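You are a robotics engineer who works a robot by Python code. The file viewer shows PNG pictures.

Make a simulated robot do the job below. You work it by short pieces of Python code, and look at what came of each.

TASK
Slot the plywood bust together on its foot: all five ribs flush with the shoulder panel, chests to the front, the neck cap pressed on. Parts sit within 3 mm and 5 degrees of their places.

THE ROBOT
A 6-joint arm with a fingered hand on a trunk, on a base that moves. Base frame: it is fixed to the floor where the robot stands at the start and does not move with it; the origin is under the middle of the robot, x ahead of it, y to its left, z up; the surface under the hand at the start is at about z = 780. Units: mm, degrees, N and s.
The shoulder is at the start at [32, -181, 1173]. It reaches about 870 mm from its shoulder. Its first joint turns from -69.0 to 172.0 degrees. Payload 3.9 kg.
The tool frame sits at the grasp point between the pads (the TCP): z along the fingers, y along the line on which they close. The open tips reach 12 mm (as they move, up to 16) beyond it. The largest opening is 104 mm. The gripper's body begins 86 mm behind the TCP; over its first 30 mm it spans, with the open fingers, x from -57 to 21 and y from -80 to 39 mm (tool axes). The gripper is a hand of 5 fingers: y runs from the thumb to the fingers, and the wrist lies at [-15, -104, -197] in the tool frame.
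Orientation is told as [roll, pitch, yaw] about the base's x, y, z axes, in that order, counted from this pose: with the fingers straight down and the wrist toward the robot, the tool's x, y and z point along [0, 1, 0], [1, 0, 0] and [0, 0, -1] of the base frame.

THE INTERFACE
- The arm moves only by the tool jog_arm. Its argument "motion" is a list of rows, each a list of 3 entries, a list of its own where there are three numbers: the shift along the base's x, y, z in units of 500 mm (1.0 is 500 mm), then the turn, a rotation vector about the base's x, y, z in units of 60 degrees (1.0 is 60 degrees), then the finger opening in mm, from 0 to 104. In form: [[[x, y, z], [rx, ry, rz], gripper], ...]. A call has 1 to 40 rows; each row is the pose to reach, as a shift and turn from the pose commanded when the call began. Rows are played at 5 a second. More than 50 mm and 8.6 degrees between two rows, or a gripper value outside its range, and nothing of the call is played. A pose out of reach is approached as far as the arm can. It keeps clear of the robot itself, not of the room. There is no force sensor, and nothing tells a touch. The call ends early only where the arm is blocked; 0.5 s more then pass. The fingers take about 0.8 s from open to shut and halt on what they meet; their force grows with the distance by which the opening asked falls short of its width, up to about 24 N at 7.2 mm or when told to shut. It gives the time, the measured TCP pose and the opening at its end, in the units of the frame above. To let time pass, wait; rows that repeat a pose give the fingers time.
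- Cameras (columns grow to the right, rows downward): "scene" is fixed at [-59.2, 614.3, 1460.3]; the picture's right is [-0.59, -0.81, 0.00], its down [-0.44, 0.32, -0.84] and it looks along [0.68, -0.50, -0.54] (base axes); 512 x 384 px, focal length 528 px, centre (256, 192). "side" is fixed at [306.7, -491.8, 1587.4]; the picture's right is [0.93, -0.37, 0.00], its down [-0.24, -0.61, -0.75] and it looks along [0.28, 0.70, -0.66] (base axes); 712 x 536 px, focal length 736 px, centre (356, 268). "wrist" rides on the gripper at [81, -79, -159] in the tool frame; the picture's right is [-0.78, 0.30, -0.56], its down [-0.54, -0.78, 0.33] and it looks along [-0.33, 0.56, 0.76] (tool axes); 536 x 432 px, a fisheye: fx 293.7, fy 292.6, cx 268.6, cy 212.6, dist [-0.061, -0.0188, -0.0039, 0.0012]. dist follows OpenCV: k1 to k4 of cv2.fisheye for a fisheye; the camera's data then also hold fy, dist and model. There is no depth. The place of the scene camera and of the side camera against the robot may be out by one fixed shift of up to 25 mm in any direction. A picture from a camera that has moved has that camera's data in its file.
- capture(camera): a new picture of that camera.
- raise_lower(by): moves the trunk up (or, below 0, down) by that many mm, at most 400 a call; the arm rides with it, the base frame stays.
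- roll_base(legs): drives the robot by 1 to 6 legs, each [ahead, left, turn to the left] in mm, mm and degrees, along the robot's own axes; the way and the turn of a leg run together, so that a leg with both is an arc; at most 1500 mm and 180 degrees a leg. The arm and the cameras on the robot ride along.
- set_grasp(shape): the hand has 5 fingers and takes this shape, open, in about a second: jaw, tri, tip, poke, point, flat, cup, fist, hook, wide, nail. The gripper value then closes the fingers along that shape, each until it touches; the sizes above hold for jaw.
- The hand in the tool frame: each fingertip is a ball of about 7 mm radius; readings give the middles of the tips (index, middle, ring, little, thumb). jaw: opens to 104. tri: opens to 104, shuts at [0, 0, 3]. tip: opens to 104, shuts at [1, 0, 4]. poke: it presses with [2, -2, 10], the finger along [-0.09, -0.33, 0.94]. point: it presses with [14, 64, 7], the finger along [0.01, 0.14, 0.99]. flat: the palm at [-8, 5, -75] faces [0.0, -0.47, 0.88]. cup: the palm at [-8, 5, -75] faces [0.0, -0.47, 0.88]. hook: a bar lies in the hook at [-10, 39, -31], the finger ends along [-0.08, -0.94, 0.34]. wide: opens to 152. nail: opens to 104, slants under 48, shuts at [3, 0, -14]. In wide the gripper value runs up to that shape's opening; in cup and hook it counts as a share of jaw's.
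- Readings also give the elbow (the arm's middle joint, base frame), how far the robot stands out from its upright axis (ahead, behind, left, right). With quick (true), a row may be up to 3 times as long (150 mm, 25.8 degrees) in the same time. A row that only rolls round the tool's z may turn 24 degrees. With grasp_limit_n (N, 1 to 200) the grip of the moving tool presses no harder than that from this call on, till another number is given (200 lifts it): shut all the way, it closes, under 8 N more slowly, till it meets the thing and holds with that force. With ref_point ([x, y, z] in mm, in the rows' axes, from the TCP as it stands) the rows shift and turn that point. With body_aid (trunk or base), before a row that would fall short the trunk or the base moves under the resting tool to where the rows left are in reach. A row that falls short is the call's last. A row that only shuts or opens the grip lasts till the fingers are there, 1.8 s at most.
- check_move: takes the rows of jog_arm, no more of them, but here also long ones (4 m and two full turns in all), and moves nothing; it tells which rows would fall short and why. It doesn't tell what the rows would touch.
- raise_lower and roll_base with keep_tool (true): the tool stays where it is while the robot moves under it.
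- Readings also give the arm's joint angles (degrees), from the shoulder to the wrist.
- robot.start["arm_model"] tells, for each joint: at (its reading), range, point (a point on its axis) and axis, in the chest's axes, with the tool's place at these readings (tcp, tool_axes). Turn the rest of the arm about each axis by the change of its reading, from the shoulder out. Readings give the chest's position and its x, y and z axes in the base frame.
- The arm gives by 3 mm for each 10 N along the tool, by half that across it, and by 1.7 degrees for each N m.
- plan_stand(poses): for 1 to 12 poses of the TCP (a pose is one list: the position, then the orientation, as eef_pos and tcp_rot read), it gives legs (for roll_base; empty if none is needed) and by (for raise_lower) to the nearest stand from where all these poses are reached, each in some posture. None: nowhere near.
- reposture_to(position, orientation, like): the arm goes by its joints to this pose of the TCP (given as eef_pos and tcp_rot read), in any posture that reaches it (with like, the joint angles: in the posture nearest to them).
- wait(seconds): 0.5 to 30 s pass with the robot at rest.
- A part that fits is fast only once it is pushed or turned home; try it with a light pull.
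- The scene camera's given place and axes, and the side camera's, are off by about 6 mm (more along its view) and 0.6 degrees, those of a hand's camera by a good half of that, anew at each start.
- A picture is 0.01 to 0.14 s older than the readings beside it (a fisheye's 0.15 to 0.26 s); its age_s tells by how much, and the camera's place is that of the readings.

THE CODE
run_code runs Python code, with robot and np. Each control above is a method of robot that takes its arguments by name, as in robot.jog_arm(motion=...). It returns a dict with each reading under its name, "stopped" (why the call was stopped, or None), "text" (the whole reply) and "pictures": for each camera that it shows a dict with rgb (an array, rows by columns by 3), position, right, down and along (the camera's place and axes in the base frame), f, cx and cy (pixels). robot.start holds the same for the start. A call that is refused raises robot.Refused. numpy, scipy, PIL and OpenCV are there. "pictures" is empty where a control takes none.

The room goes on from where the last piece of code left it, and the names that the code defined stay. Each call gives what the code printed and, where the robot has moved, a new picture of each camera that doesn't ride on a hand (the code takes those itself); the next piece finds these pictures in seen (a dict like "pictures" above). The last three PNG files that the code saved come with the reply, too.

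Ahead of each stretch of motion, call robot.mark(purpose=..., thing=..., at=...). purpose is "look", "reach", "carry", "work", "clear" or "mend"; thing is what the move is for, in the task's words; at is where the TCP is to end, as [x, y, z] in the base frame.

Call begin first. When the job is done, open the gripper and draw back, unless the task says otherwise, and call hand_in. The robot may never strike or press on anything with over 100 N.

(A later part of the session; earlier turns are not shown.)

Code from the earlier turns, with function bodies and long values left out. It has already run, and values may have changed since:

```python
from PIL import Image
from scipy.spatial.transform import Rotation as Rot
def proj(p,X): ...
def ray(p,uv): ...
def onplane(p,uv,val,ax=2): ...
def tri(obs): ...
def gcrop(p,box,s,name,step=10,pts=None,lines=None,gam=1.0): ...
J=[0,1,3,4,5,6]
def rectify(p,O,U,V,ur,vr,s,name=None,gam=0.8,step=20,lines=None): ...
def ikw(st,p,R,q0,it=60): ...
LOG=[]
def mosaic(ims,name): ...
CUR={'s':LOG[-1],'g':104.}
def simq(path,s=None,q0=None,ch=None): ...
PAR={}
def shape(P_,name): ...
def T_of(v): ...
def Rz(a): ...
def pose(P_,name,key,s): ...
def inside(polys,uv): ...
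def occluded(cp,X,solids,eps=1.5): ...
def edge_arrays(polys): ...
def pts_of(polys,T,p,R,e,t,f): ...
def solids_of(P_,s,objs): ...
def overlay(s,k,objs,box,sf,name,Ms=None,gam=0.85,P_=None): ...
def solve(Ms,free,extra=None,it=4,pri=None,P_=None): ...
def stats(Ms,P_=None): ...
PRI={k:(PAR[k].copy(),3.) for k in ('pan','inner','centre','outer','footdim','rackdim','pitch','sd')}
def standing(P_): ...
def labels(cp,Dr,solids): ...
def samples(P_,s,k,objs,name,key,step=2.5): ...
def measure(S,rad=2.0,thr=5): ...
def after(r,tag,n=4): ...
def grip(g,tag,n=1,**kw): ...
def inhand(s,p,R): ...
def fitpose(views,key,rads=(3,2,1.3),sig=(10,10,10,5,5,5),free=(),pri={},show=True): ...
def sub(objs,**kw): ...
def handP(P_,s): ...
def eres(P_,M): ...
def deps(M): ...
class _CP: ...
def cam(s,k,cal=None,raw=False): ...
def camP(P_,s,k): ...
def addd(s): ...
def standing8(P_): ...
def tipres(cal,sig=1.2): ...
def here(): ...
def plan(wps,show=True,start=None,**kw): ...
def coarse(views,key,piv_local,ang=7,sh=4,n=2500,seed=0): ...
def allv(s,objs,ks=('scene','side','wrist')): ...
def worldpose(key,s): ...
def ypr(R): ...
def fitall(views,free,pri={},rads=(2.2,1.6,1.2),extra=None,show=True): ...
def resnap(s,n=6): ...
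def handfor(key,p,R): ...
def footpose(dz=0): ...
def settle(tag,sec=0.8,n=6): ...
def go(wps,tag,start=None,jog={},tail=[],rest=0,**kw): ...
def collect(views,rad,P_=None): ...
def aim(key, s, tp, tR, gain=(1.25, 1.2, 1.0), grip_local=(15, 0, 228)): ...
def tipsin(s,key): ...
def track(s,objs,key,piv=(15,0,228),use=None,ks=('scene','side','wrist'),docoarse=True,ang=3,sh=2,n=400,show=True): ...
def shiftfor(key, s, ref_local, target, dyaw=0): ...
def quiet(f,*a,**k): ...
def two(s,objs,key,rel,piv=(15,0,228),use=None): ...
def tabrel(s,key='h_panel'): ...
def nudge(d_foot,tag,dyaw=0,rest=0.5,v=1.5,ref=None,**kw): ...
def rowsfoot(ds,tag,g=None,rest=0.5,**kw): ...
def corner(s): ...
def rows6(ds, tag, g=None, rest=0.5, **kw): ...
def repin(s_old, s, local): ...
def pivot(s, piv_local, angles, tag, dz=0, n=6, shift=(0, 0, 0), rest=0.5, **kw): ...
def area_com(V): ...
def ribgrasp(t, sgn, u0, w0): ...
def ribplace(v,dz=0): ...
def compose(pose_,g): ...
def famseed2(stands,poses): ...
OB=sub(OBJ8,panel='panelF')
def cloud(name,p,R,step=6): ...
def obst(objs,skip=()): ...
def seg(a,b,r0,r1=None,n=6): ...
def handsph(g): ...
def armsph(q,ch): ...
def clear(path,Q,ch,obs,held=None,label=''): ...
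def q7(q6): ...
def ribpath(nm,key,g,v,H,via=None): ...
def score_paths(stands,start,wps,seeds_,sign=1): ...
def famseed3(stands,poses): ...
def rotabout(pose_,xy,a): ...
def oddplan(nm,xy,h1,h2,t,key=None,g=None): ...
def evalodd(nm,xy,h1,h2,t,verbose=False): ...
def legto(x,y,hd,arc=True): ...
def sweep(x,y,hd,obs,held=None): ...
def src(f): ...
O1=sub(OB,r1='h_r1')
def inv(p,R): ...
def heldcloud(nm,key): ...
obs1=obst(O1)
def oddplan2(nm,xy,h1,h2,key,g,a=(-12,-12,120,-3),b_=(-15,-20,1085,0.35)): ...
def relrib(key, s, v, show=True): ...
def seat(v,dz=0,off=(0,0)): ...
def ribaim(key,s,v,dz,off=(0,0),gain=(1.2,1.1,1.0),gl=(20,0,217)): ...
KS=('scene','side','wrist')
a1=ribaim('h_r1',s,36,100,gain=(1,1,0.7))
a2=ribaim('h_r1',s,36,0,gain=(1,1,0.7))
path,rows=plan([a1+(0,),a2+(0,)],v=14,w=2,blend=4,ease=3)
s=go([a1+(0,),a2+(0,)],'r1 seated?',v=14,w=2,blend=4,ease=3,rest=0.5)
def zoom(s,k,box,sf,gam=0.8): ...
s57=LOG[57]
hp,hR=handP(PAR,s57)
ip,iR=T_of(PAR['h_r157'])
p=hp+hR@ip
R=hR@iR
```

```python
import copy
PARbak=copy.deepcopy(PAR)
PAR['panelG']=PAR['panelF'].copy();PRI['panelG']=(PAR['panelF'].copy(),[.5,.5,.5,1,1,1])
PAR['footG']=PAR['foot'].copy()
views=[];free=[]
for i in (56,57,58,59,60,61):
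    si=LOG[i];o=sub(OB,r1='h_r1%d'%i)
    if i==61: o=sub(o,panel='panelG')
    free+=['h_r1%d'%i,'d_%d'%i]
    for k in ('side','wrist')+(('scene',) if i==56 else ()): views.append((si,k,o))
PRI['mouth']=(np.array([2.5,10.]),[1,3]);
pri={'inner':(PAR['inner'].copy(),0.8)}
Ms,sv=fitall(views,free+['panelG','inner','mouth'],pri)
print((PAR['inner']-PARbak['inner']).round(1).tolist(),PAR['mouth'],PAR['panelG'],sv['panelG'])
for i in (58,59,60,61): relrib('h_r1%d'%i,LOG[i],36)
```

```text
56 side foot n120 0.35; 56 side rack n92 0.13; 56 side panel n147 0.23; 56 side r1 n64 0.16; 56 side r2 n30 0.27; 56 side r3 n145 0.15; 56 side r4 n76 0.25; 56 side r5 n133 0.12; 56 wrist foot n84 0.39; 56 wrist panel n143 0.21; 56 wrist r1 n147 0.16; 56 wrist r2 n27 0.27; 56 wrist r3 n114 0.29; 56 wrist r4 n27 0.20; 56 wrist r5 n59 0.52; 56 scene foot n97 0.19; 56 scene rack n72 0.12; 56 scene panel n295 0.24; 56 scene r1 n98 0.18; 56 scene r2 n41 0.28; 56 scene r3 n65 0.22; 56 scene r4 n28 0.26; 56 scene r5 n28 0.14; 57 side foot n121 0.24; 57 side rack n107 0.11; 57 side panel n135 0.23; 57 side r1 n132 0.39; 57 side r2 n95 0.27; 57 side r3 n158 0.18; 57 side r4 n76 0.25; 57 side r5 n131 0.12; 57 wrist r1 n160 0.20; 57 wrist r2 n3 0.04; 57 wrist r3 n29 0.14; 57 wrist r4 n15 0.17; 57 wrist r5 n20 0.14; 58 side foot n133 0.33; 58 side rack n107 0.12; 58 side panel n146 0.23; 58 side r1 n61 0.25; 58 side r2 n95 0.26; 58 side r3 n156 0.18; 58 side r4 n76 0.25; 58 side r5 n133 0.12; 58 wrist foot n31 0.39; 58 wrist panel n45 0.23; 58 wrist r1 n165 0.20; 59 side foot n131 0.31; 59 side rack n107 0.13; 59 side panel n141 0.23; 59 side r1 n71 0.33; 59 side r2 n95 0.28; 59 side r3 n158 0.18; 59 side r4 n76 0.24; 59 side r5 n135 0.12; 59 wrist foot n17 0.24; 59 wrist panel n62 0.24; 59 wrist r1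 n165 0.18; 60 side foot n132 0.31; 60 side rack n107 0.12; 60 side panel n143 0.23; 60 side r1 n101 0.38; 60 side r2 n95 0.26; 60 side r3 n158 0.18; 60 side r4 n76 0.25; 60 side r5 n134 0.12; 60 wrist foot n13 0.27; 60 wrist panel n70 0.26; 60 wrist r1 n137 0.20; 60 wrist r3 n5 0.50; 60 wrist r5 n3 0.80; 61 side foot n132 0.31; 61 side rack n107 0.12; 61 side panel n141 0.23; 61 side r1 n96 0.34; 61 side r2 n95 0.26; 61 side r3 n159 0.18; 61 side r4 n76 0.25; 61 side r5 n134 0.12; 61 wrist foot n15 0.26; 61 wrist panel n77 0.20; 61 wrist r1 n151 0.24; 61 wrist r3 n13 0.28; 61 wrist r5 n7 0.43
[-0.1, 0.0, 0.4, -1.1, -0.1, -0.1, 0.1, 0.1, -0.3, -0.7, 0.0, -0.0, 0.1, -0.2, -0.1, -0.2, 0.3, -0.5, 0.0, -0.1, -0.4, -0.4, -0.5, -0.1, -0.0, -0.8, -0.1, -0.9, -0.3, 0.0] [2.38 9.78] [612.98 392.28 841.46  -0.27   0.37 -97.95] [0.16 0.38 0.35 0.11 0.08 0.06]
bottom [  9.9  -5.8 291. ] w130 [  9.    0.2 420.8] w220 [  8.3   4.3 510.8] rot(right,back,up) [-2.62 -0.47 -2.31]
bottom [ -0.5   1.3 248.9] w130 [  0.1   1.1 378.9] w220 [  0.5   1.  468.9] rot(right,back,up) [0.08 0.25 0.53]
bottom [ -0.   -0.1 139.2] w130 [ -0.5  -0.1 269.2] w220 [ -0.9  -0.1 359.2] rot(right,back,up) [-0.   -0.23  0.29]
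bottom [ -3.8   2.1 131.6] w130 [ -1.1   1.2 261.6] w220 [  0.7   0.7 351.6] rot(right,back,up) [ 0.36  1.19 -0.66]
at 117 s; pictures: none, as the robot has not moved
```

```python
def byedge(M):
    r=eres(PAR,M);out=[]
    for e in np.unique(M['e']):
        for f in (1,-1):
            m=(M['e']==e)&(M['f']==f)
            if m.sum(): out.append('e%d%s t%d n%d %.2f'%(e,'+' if f>0 else '-',M['typ'][m][0],m.sum(),r[m].mean()))
    return '; '.join(out)
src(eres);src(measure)
for M in Ms:
    if M['name']=='r1' and M['s']['i'] in (57,60,61): print(M['s']['i'],M['k'],byedge(M))
    if M['name']=='panel' and M['s']['i'] in (60,): print(M['s']['i'],M['k'],'panel',byedge(M))
print(np.round(shape(PAR,'r1')[0][0],1).tolist())
```

```text
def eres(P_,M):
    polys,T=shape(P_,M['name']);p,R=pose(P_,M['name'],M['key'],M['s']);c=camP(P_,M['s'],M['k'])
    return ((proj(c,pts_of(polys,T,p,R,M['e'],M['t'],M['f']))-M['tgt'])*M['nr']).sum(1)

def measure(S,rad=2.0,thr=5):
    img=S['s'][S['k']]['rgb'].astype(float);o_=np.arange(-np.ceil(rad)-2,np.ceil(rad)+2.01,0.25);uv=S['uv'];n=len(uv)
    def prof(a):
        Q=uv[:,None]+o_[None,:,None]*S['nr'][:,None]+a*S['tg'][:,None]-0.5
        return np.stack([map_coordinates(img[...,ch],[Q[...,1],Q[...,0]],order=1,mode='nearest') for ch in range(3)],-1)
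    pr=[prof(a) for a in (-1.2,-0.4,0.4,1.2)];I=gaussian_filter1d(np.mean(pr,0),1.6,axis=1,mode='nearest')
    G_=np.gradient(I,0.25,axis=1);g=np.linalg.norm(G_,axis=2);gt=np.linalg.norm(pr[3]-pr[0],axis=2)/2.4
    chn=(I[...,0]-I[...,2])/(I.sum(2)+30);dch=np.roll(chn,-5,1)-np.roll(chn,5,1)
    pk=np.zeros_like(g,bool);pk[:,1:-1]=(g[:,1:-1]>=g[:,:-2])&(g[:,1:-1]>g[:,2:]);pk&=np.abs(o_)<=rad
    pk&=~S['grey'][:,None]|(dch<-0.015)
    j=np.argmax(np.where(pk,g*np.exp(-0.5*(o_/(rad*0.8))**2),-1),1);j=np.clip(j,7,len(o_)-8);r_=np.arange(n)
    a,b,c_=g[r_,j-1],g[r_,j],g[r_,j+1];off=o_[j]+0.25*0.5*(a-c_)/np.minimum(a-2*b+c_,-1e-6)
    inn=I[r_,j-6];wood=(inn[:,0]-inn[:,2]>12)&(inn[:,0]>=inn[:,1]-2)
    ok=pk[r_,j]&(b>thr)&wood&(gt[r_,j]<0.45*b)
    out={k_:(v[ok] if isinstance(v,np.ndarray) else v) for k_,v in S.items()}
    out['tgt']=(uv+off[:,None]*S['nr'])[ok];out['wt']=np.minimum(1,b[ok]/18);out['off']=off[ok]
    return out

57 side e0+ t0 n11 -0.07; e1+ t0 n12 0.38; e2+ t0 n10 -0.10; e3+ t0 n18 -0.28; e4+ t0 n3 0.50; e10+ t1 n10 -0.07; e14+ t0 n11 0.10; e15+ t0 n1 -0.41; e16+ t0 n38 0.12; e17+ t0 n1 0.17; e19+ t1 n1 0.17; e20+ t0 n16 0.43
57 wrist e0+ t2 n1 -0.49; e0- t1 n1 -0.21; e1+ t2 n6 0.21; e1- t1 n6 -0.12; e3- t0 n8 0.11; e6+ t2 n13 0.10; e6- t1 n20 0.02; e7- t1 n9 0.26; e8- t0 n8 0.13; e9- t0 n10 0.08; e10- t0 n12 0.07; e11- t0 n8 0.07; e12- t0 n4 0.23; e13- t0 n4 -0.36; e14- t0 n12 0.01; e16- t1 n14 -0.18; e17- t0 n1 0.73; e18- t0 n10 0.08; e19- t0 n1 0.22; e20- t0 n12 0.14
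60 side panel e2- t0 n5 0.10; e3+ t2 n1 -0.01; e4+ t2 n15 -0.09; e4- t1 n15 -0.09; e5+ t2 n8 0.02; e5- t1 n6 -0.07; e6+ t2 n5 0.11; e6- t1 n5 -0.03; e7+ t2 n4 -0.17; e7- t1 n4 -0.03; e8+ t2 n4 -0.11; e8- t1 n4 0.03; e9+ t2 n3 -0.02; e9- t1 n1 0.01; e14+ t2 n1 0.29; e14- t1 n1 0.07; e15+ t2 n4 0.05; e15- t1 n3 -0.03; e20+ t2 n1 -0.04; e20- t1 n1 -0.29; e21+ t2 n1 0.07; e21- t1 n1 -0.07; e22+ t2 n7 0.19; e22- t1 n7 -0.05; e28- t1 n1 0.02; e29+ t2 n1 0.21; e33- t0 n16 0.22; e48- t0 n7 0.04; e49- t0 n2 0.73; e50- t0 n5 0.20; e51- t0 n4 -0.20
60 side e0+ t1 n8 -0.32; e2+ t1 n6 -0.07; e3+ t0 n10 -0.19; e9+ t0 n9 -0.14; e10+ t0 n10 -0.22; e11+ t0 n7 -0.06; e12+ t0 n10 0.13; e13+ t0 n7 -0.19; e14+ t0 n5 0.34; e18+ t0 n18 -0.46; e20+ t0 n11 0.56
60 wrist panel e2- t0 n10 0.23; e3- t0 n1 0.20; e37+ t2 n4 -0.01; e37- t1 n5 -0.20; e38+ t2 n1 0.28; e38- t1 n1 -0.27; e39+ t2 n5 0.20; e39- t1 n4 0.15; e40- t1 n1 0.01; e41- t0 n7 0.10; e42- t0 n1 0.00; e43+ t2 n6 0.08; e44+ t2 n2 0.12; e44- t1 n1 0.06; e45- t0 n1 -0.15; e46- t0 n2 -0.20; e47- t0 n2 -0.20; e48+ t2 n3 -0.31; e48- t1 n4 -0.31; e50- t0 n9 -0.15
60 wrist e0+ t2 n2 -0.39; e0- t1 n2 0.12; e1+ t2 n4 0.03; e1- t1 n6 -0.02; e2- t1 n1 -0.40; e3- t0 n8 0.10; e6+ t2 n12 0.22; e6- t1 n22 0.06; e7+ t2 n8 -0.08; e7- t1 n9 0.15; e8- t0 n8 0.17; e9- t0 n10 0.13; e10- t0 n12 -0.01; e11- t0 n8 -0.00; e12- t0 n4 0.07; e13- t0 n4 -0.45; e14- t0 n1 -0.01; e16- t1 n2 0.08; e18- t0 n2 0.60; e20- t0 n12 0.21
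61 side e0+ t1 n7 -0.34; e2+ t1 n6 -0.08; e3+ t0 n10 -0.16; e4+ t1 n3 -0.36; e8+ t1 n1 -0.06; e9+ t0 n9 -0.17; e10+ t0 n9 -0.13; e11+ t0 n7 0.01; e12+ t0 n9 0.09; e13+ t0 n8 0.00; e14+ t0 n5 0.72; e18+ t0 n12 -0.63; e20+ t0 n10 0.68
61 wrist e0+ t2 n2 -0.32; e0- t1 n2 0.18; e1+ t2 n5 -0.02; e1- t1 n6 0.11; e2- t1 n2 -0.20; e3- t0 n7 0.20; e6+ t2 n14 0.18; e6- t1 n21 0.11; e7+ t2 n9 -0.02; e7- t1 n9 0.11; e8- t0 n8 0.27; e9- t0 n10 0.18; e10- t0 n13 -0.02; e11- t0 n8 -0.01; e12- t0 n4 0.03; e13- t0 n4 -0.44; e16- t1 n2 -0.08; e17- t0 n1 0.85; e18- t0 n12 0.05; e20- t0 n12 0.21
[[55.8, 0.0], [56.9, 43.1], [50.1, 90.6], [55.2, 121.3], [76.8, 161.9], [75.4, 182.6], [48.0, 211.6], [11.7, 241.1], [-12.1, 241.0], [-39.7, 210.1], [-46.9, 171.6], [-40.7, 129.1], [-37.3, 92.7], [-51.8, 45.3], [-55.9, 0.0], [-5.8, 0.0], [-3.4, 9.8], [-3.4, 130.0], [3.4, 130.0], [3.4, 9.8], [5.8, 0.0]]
at 117 s; pictures: none, as the robot has not moved
```

```python
s60=LOG[60];s61=LOG[61]
q0=np.array(s60['q']);q1=np.array(s61['q']);print((q1-q0)[J].round(2))
hp,hR=handP(PAR,s60)
qs,_=ikw(s60['ch'],hp,hR,q0.copy())
for d in (8,15,22,30,40):
    q,ok=ikw(s60['ch'],hp-[0,0,d],hR,qs.copy());print(d,(q-qs)[J].round(2))
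# jacobian
_,p_,R_=armsph(q0,s60['ch']);Jv=[]
for j in J:
    q=q0.copy();q[j]+=0.1;_,p2,R2=armsph(q,s60['ch']);Jv.append((p2-p_)/np.radians(0.1)/1000)
print('lever arms (m) of the joints for x,y,z force at TCP');print(np.array(Jv).T.round(3))
print(s60['ch'],s61['ch'])
```

```text
[-0.3  0.2 -1.3  0.6  0.4  4. ]
8 [-0.59  0.07 -0.48  0.11  0.25  1.03]
15 [-1.08  0.13 -0.93  0.2   0.47  1.96]
22 [-1.55  0.19 -1.43  0.31  0.69  2.89]
30 [-2.06  0.28 -2.03  0.43  0.94  3.98]
40 [-2.65  0.38 -2.86  0.59  1.26  5.37]
lever arms (m) of the joints for x,y,z force at TCP
[[ 0.12  0.25 -0.02  0.04  0.15  0.01]
 [ 0.08 -0.48 -0.11  0.05  0.15 -0.01]
 [ 0.59  0.05  0.29 -0.22  0.06  0.04]]
(array([ -74.8,  296. , 1344.6]), array([[ 0.84, -0.55,  0.  ],
       [ 0.55,  0.84,  0.  ],
       [-0.  ,  0.  ,  1.  ]])) (array([ -76.7,  293.5, 1343.9]), array([[ 0.84, -0.55,  0.  ],
       [ 0.55,  0.84, -0.  ],
       [ 0.  ,  0.  ,  1.  ]]))
at 117 s; pictures: none, as the robot has not moved
```

```python
robot.mark(purpose='mend',thing='left inner rib',at=[594,432,1193])
s=CUR['s'];hp0,hR0=handP(PAR,s60)
fp,fR=footpose()
s=go([(hp0+fR@[0,-0.8,-3.0],hR0,0)],'r1 freed',v=3,w=1,ease=1,rest=0.8)
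PAR['h_r1']=PAR['h_r160'].copy()
track(s,O1,'h_r1',piv=(20,0,217),ang=2,sh=2,n=500);relrib('h_r1',s,36);print(PAR['h_r1'])
mosaic([zoom(LOG[60],'side',(280,40,380,160),6),zoom(s,'side',(280,40,380,160),6)],'b.png')
mosaic([zoom(LOG[60],'wrist',(260,310,380,420),5,0.6),zoom(s,'wrist',(260,310,380,420),5,0.6)],'c.png')
```

```text
rows 3 ik ok True margin [114.   6.  52.  78.  17.  25.] max step 1.0 end [ 49. -17.  54. -86. -98. 145.]
r1 freed 62 t 118.8 stopped None | hand [ 594.28  433.09 1194.61] [ 62.56  -7.39 -99.44] | read [ 593.1  435.3 1193.5] [ 62.5  -7.3 -99.5] gap 4.0 q [ 47.8 -17.4  55.2 -86.8 -98.6 144.8] base [-48.8, 313.2, 33.1] chest z 1345.5
coarse [ 0.09 -0.07  0.54  1.42 -0.25 -1.47] 287.0
62 scene r1 n67 0.16; 62 side r1 n88 0.34; 62 wrist r1 n152 0.22
bottom [ -2.2  -0.6 136.1] w130 [ -2.2  -0.3 266.1] w220 [ -2.3  -0.1 356.1] rot(right,back,up) [-0.13 -0.02  0.36]
[-180.    -26.83  119.76   -2.48  117.27    8.57]
at 119 s; pictures: scene, side, b.png, c.png
```

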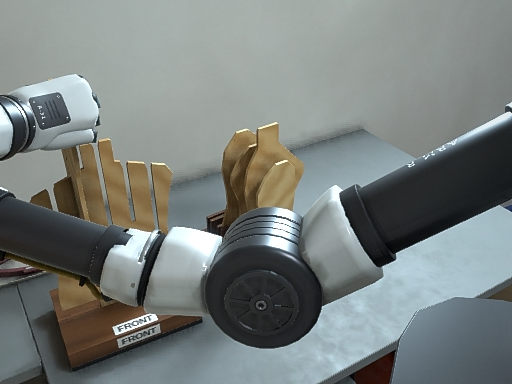

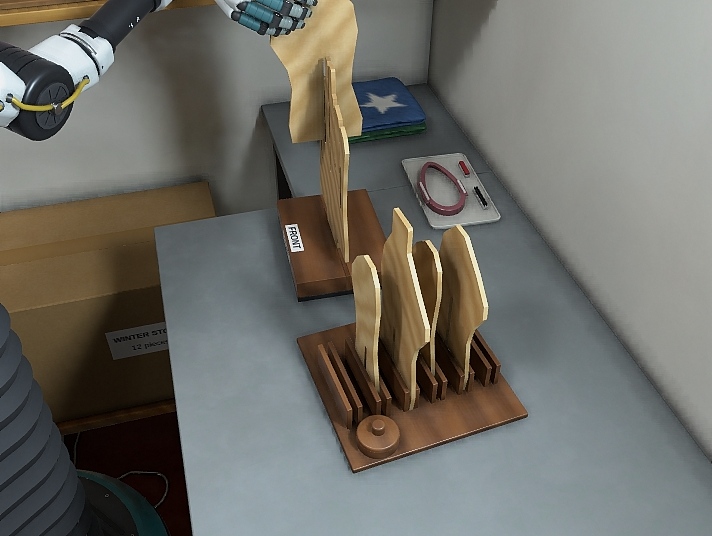

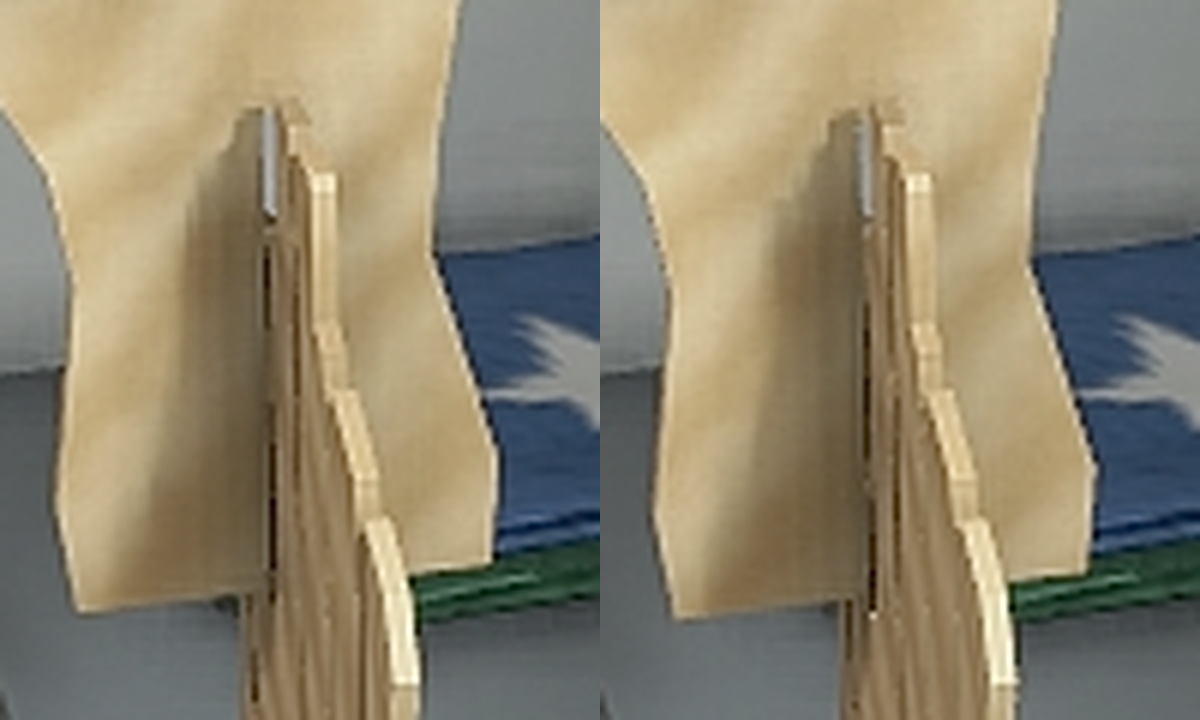

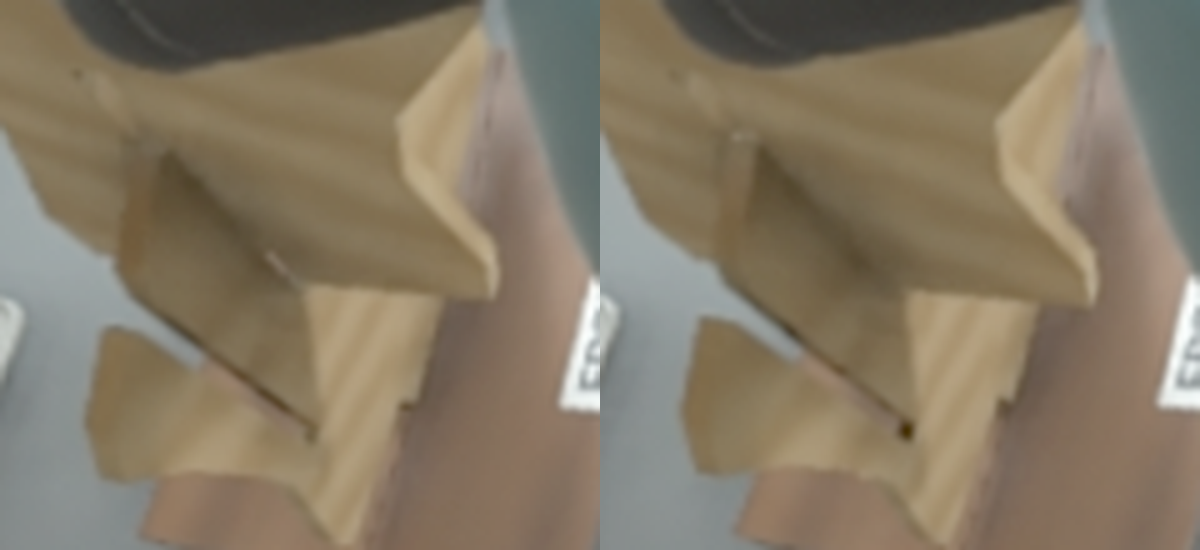

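```python
def panelprior(key):
    def f(P_):
        p,R=T_of(P_[key]);fp,fR=footpose();b=fR.T@(p+R@[0,0,-35]-fp);e=np.degrees(Rot.from_matrix(fR.T@R).as_rotvec())
        return np.r_[(b-[0,0,-14.5])/[.35,.35,.3],e/[1,.25,.3]]
    return (f,[key])
def both(s,objs,key,v,ks=('scene','side','wrist'),show=True,rads=(2,1.4,1.1),use=None):
    pk='panel_%d'%s['i']
    if pk not in PAR: PAR[pk]=PAR['panelF'].copy()
    o=sub(objs,panel=pk);name=[a for a,b in objs if b==key][0]
    for rad in rads:
        Ms=collect([(s,k,o,['foot','panel',name] if use is None else use) for k in ks],rad);sv=solve(Ms,[key,pk]+(['d_%d'%s['i']] if 'wrist' in ks else []),[panelprior(pk)],3,PRI)
    pp,pR=T_of(PAR[pk]);p,R=worldpose(key,s);fp,fR=footpose()
    f=lambda w: (pR.T@(p+R@[0,0,w]-pp)+[v,0,0]).round(1)
    e=np.degrees(Rot.from_matrix(pR.T@R@Rz(90)).as_rotvec());ep=np.degrees(Rot.from_matrix(fR.T@pR).as_rotvec())
    if show: print(s['i'],'in panel frame: bottom',f(0),'w130',f(130),'w220',f(220),'rot',e.round(2),'| panel tilt',ep.round(2))
    return o,Ms
for i in (59,60,61): o,Ms=both(LOG[i],sub(OB,r1='h_r1%d'%i),'h_r1%d'%i,36)
o,Ms=both(LOG[62],sub(OB,r1='h_r162'),'h_r162',36)
ims=[overlay(LOG[i],'wrist',sub(OB,r1='h_r1%d'%i,panel='panel_%d'%i),(290,325,375,410),7,None,gam=0.6) for i in (61,62)];mosaic(ims,'a.png')
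ims=[overlay(LOG[i],'side',sub(OB,r1='h_r1%d'%i,panel='panel_%d'%i),(285,50,370,160),7,None) for i in (61,62)];mosaic(ims,'b.png')
mosaic([zoom(LOG[i],'scene',(50,130,120,240),6) for i in (60,61,62)],'c.png')
```

```text
59 in panel frame: bottom [ -0.5   1.1 248.9] w130 [  0.2   0.9 378.9] w220 [  0.7   0.8 468.9] rot [0.07 0.32 0.73] | panel tilt [-0.01 -0.    0.2 ]
60 in panel frame: bottom [  0.3  -0.3 139.4] w130 [ -0.3  -0.3 269.4] w220 [ -0.8  -0.3 359.4] rot [-0.01 -0.26  0.48] | panel tilt [-0.    0.02  0.23]
61 in panel frame: bottom [ -3.8   0.5 132.2] w130 [ -1.1  -1.1 262.1] w220 [  0.8  -2.2 352.1] rot [ 0.71  1.22 -0.43] | panel tilt [-0.39 -0.01  0.18]
62 in panel frame: bottom [ -2.1  -0.3 136.2] w130 [ -2.3   0.2 266.2] w220 [ -2.4   0.6 356.2] rot [-0.23 -0.07  0.38] | panel tilt [0.13 0.03 0.2 ]
at 119 s; pictures: a.png, b.png, c.png
```

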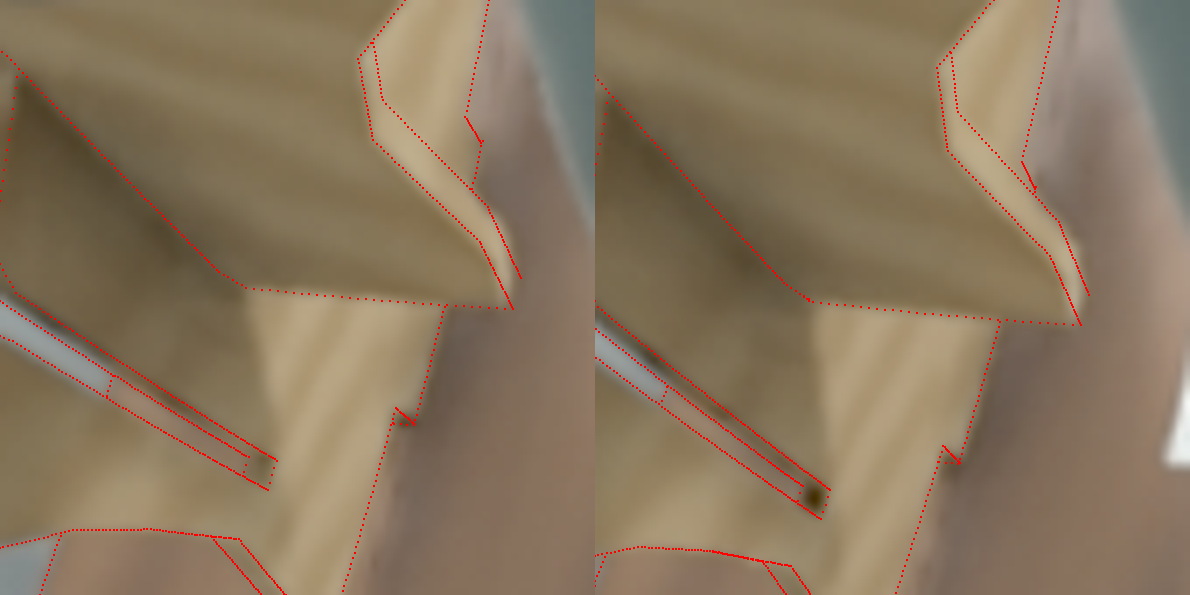

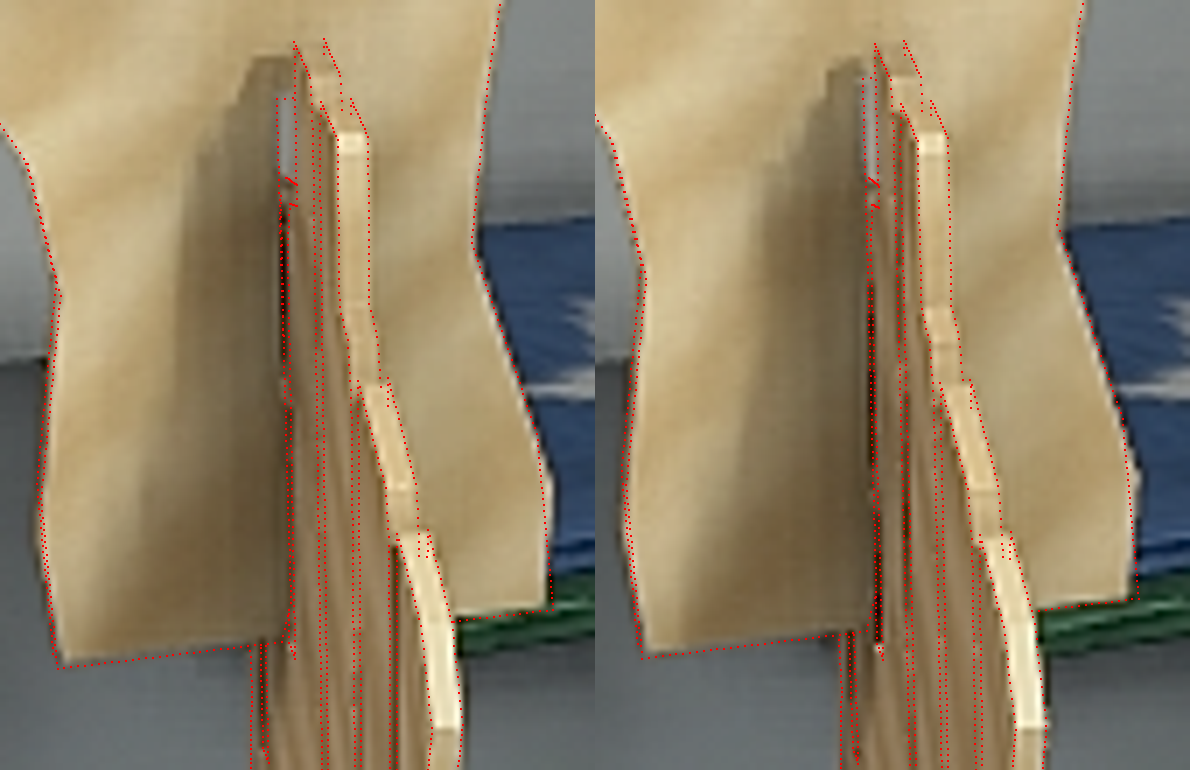

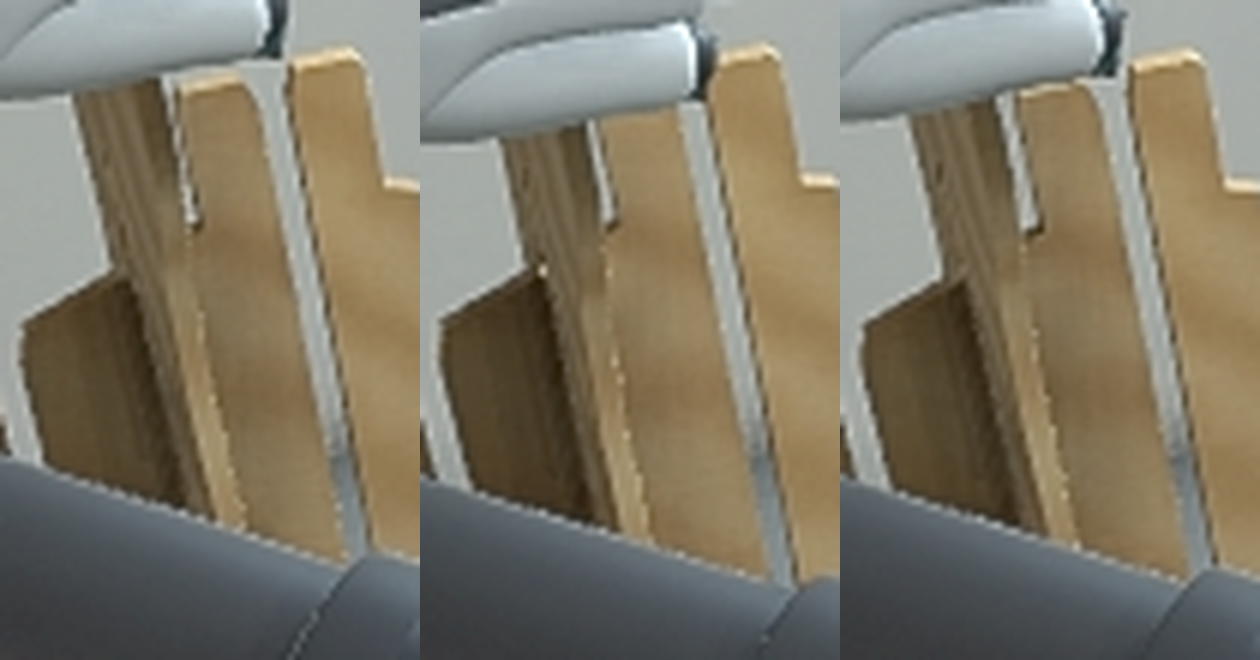

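```python
robot.mark(purpose='carry',thing='left inner rib',at=[594,432,1058])
s0=CUR['s'];hp,hR=here()
s=go([(hp+fR@[0.8,0,-13],hR,0)],'r1 down 13',v=3,w=1,ease=1,rest=0.6)
print((np.array(s['q'])-s0['q'])[J].round(2))
PAR['h_r1']=PAR['h_r162'].copy()
quiet(track,s,O1,'h_r1',(20,0,217),None,KS,True,2,3,500);o,Ms=both(s,O1,'h_r1',36);print(PAR['h_r1']);print(tipsin(s,'h_r1').round(1))
mosaic([overlay(s,'wrist',o,(270,305,385,420),5,None,gam=0.6),overlay(s,'side',o,(280,40,375,170),5,None)],'a.png')
```

```text
rows 5 ik ok True margin [113.   6.  52.  78.  17.  25.] max step 0.0 end [ 47. -17.  54. -86. -98. 147.]
r1 down 13 63 t 120.6 stopped None | hand [ 594.31  432.62 1190.87] [ 63.44  -6.47 -99.5 ] | read [ 593.4  435.8 1191.4] [ 63.3  -6.3 -99.5] gap 4.0 q [ 47.6 -17.3  54.9 -86.6 -98.2 146.4] base [-48.7, 313.3, 33.1] chest z 1344.6
[-0.2  0.1 -0.3  0.2  0.4  1.6]
63 in panel frame: bottom [ -4.6  -0.3 133.7] w130 [ -2.7  -0.4 263.7] w220 [ -1.5  -0.4 353.7] rot [0.02 0.82 0.33] | panel tilt [-0.01 -0.01  0.21]
[-181.38  -26.61  117.98   -2.56  116.58    8.47]
[[ 18.6   7.5 221.4]
 [ 25.2   9.  207.5]
 [ 35.7   8.5 192.1]
 [ 54.4   9.2 184.5]
 [ 21.9  -7.9 216.2]]
at 121 s; pictures: scene, side, a.png
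```

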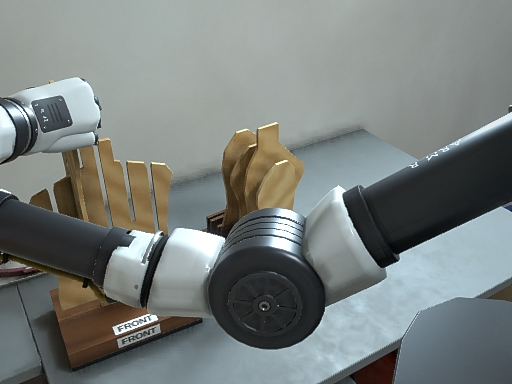

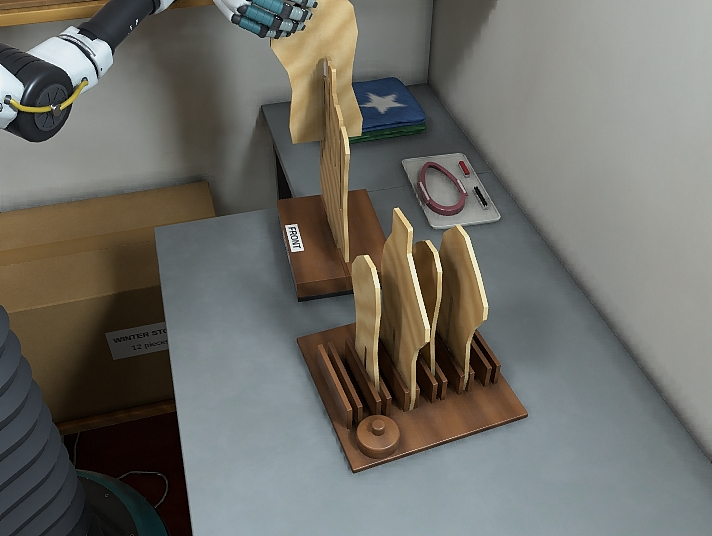

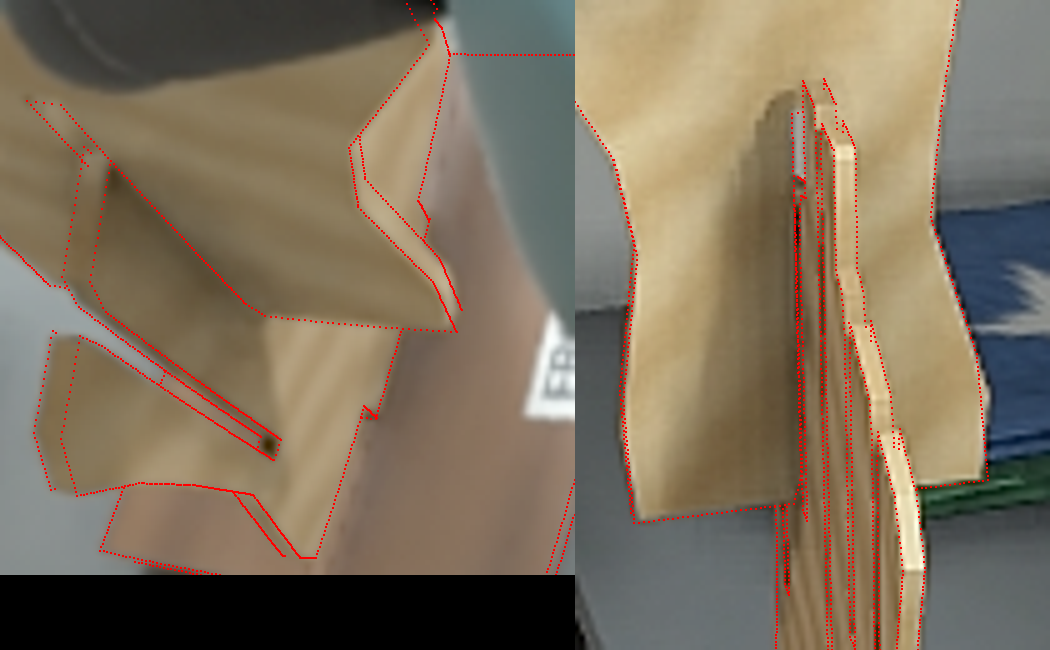

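```python
robot.mark(purpose='mend',thing='left inner rib',at=[594,432,1197])
s0=CUR['s']
s=rowsfoot([[0,0,8],[0.5,0,15.5]],'unloaded',rest=0.5)
print((np.array(s['q'])-s0['q'])[J].round(2))
PAR['h_r1']=PAR['h_r162'].copy()
quiet(track,s,O1,'h_r1',(20,0,217),None,KS,True,2,3,500);o,Ms=both(s,O1,'h_r1',36)
A,_,_=armsph(np.array(s['q']),s['ch']);print(A[::3].round())
Image.fromarray(s['wrist']['rgb']).resize((1072,864),Image.BICUBIC).save('a.png')
Image.fromarray(LOG[55]['wrist']['rgb']).crop((0,0,270,300)).resize((945,1050),Image.BICUBIC).save('b.png')
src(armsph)
```

```text
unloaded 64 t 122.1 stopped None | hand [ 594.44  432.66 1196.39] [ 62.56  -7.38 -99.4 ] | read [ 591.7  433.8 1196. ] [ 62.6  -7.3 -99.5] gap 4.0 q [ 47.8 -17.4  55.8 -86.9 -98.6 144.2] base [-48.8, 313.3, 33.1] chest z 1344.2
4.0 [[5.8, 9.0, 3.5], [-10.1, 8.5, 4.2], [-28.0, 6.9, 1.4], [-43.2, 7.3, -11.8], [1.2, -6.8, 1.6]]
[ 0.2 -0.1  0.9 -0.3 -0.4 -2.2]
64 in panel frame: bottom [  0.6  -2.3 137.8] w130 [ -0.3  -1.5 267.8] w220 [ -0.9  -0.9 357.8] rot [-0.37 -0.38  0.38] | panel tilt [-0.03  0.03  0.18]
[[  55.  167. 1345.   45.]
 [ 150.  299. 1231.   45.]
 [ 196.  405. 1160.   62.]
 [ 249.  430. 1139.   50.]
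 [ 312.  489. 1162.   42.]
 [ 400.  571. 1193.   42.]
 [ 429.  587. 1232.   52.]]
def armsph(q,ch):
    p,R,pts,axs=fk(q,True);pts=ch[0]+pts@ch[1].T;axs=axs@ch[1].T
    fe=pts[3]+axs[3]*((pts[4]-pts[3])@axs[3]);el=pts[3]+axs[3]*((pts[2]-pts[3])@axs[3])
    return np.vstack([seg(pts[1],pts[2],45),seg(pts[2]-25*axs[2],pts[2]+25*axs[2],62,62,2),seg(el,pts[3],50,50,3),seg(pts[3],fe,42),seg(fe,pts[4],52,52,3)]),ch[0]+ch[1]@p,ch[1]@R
at 122 s; pictures: scene, side, a.png, b.png
```

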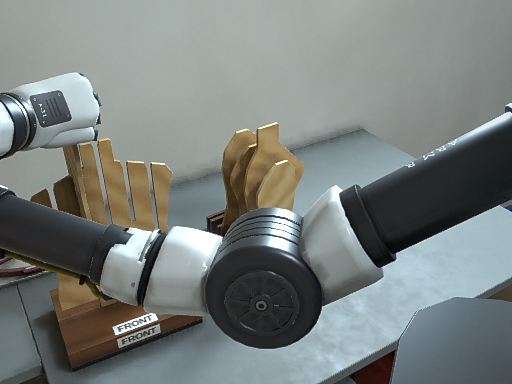

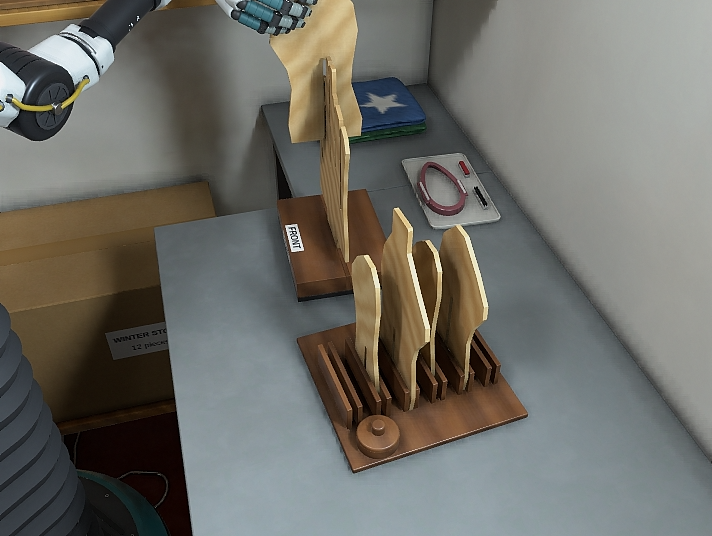

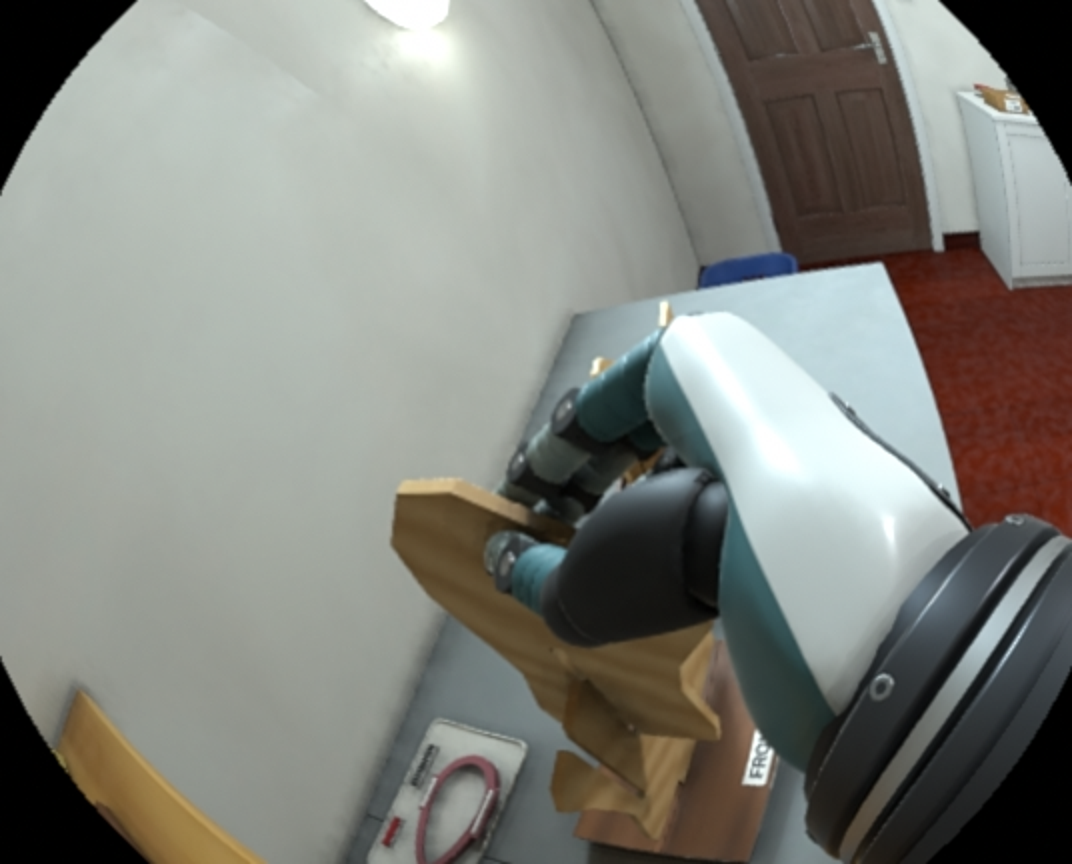

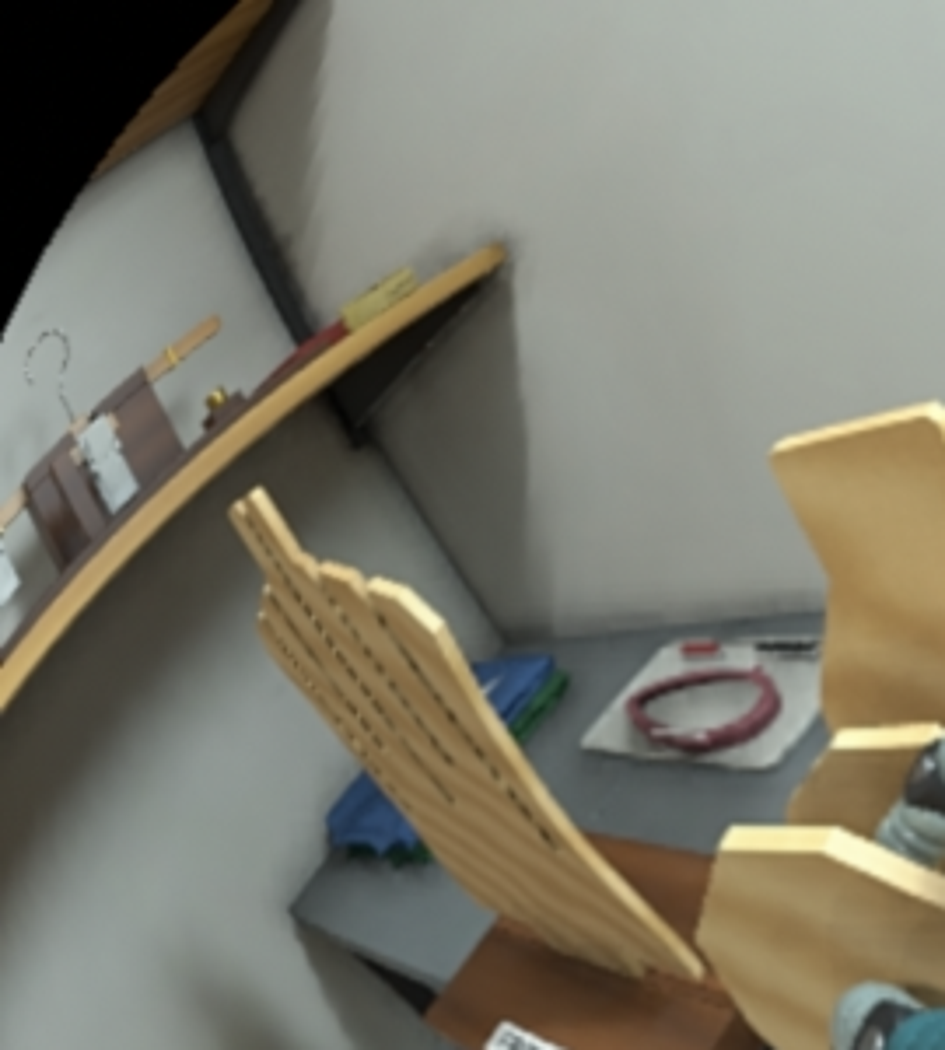

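```python
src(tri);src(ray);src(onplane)
c55=cam(LOG[55],'wrist');c64=cam(LOG[64],'wrist');cs=cam(LOG[54],'side')
def rayd(c,uv):
    d=ray(c,uv);return np.array(d).ravel()[-3:]
def tri2(L):
    A=np.zeros((3,3));b=np.zeros(3)
    for c,uv in L:
        d=rayd(c,uv);d/=np.linalg.norm(d);M=np.eye(3)-np.outer(d,d);A+=M;b+=M@c['position']
    X=np.linalg.solve(A,b);return X,[ (proj(c,X[None])[0]-uv).round(1) for c,uv in L]
print(tri2([(c55,(501/3.5,243/3.5)),(c64,(40,345))]))
gcrop(LOG[56]['side'],(0,0,300,100),3.5,'a.png',step=20)
gcrop(LOG[64]['wrist'],(10,320,170,432),6,'b.png',step=20)
```

```text
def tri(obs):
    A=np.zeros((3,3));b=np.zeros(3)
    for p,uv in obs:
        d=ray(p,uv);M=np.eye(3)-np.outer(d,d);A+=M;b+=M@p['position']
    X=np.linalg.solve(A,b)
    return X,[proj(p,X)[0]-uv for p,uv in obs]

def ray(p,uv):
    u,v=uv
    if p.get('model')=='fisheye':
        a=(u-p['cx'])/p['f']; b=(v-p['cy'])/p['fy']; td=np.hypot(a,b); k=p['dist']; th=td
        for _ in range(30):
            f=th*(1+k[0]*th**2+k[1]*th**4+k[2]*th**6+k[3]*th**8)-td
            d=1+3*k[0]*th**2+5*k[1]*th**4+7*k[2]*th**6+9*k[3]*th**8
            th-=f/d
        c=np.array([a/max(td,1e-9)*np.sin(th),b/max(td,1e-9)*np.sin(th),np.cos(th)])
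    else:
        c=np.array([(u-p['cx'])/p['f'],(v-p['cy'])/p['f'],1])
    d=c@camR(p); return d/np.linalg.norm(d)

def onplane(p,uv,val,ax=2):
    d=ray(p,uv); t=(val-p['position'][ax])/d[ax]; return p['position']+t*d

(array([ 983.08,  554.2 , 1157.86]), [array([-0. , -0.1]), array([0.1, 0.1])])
at 122 s; pictures: a.png, b.png
```

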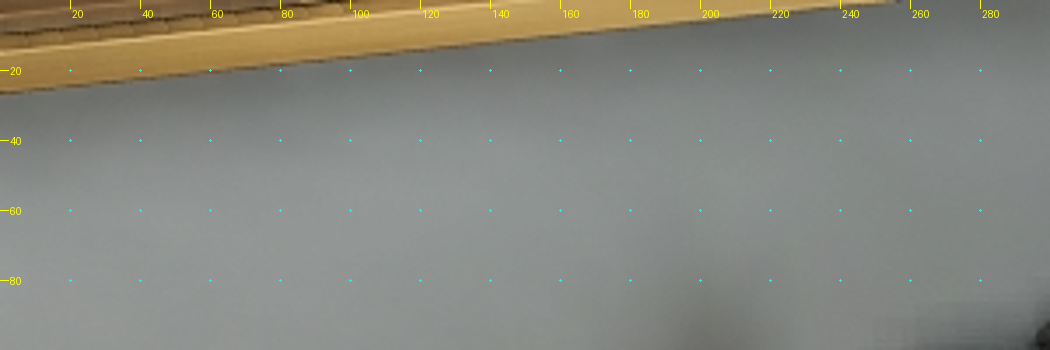

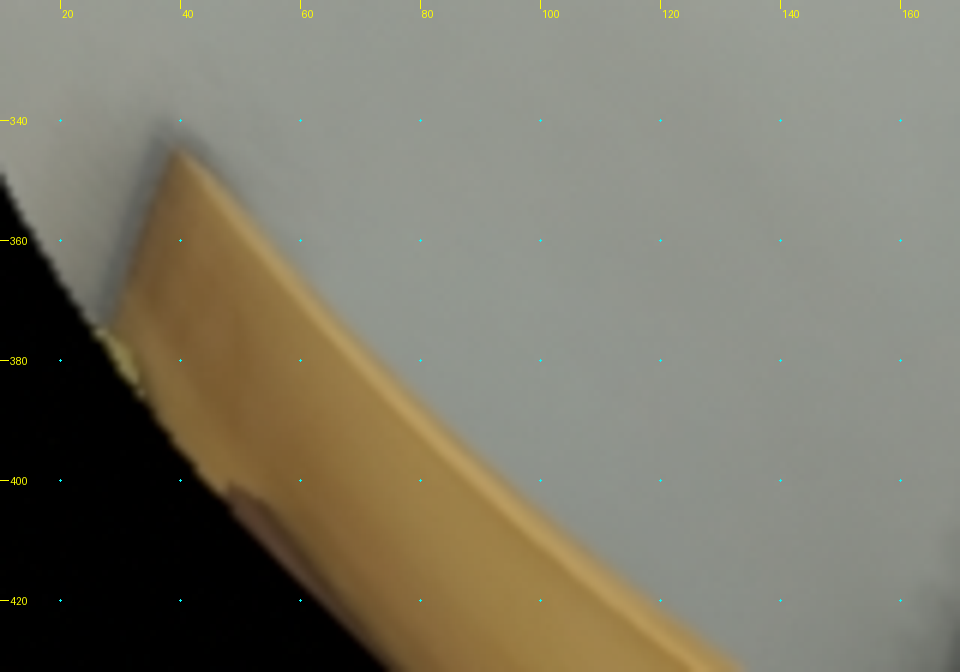

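```python
for uv in ((0,14.5),(70,7.5),(140,0.5)): print('top',onplane(cs,uv,1158).round())
for uv in ((60,363.5),(80,386),(100,406),(120,424)): print('wrist64 top',onplane(c64,uv,1158).round())
print(c55['position'],c64['position'])
# which logged wrist pictures see the shelf
E=np.array([[400,620,1158.],[600,600,1158],[800,575,1158],[400,750,1170],[200,650,1158]])
for i,si in enumerate(LOG):
    if 'wrist' in si:
        c=cam(si,'wrist');uv=proj(c,E);ok=(uv[:,0]>0)&(uv[:,0]<536)&(uv[:,1]>0)&(uv[:,1]<432)&(np.hypot(uv[:,0]-268,uv[:,1]-212)<280)&((E-c['position'])@c['along']>0)
        if ok.any(): print(i,c['position'].round(),ok.astype(int))
```

```text
top [ 199.  627. 1158.]
top [ 294.  619. 1158.]
top [ 393.  610. 1158.]
wrist64 top [ 875.  556. 1158.]
wrist64 top [ 802.  564. 1158.]
wrist64 top [ 751.  571. 1158.]
wrist64 top [ 713.  576. 1158.]
[ 418.33  -14.87 1137.26] [ 504.93  540.58 1325.78]
4 [ 469.  312. 1392.] [0 1 1 0 0]
23 [ 519.  443. 1263.] [0 0 1 0 0]
24 [ 519.  443. 1263.] [0 0 1 0 0]
25 [ 519.  443. 1263.] [0 0 1 0 0]
26 [ 519.  443. 1263.] [0 0 1 0 0]
27 [ 519.  443. 1263.] [0 0 1 0 0]
28 [ 519.  443. 1263.] [0 0 1 0 0]
29 [ 524.  456. 1262.] [0 0 1 0 0]
30 [ 525.  456. 1264.] [0 0 1 0 0]
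31 [ 525.  456. 1264.] [0 0 1 0 0]
32 [ 525.  456. 1264.] [0 0 1 0 0]
33 [ 524.  459. 1263.] [0 0 1 0 0]
34 [ 525.  459. 1266.] [0 0 1 0 0]
35 [ 525.  459. 1266.] [0 0 1 0 0]
36 [ 525.  459. 1263.] [0 0 1 0 0]
37 [ 526.  462. 1265.] [0 0 1 0 0]
38 [ 526.  462. 1265.] [0 0 1 0 0]
39 [ 526.  461. 1263.] [0 0 1 0 0]
40 [ 528.  460. 1262.] [0 0 1 0 0]
41 [ 505.  465. 1262.] [0 1 0 0 0]
42 [ 502.  466. 1262.] [0 1 0 0 0]
43 [ 499.  467. 1262.] [0 1 0 0 0]
44 [ 496.  469. 1261.] [0 1 0 0 0]
45 [ 493.  470. 1262.] [0 1 0 0 0]
46 [ 529.  469. 1264.] [0 0 1 0 0]
47 [ 529.  469. 1264.] [0 0 1 0 0]
48 [ 526.  473. 1262.] [0 0 1 0 0]
49 [ 516.  431. 1262.] [0 0 1 0 0]
50 [ 514.  403. 1262.] [0 0 1 0 0]
53 [ 519.  425. 1328.] [0 1 1 0 0]
55 [ 418.  -15. 1137.] [0 1 1 0 0]
56 [ 419.  -20. 1136.] [0 1 1 0 0]
59 [ 504.  536. 1437.] [0 0 1 0 0]
60 [ 505.  539. 1328.] [0 0 1 0 0]
61 [ 503.  535. 1320.] [0 0 1 0 0]
62 [ 506.  542. 1324.] [0 0 1 0 0]
63 [ 503.  539. 1321.] [0 0 1 0 0]
64 [ 505.  541. 1326.] [0 0 1 0 0]
at 122 s; pictures: none, as the robot has not moved
```

```python
mosaic([zoom(LOG[i],'wrist',(0,0,536,432),1.2) for i in (4,53)],'a.png')
mosaic([zoom(LOG[i],'wrist',(0,0,536,432),1.2) for i in (45,59)],'b.png')
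mosaic([zoom(LOG[i],'side',(0,0,280,60),2.5) for i in (54,56)]+[],'c.png')
a=Image.new('RGB',(1120,4*160))
for j,i in enumerate((56,57,59,64)): a.paste(zoom(LOG[i],'side',(0,0,280,40),4),(0,160*j))
a.save('c.png')
```

```text
at 122 s; pictures: a.png, b.png, c.png
```

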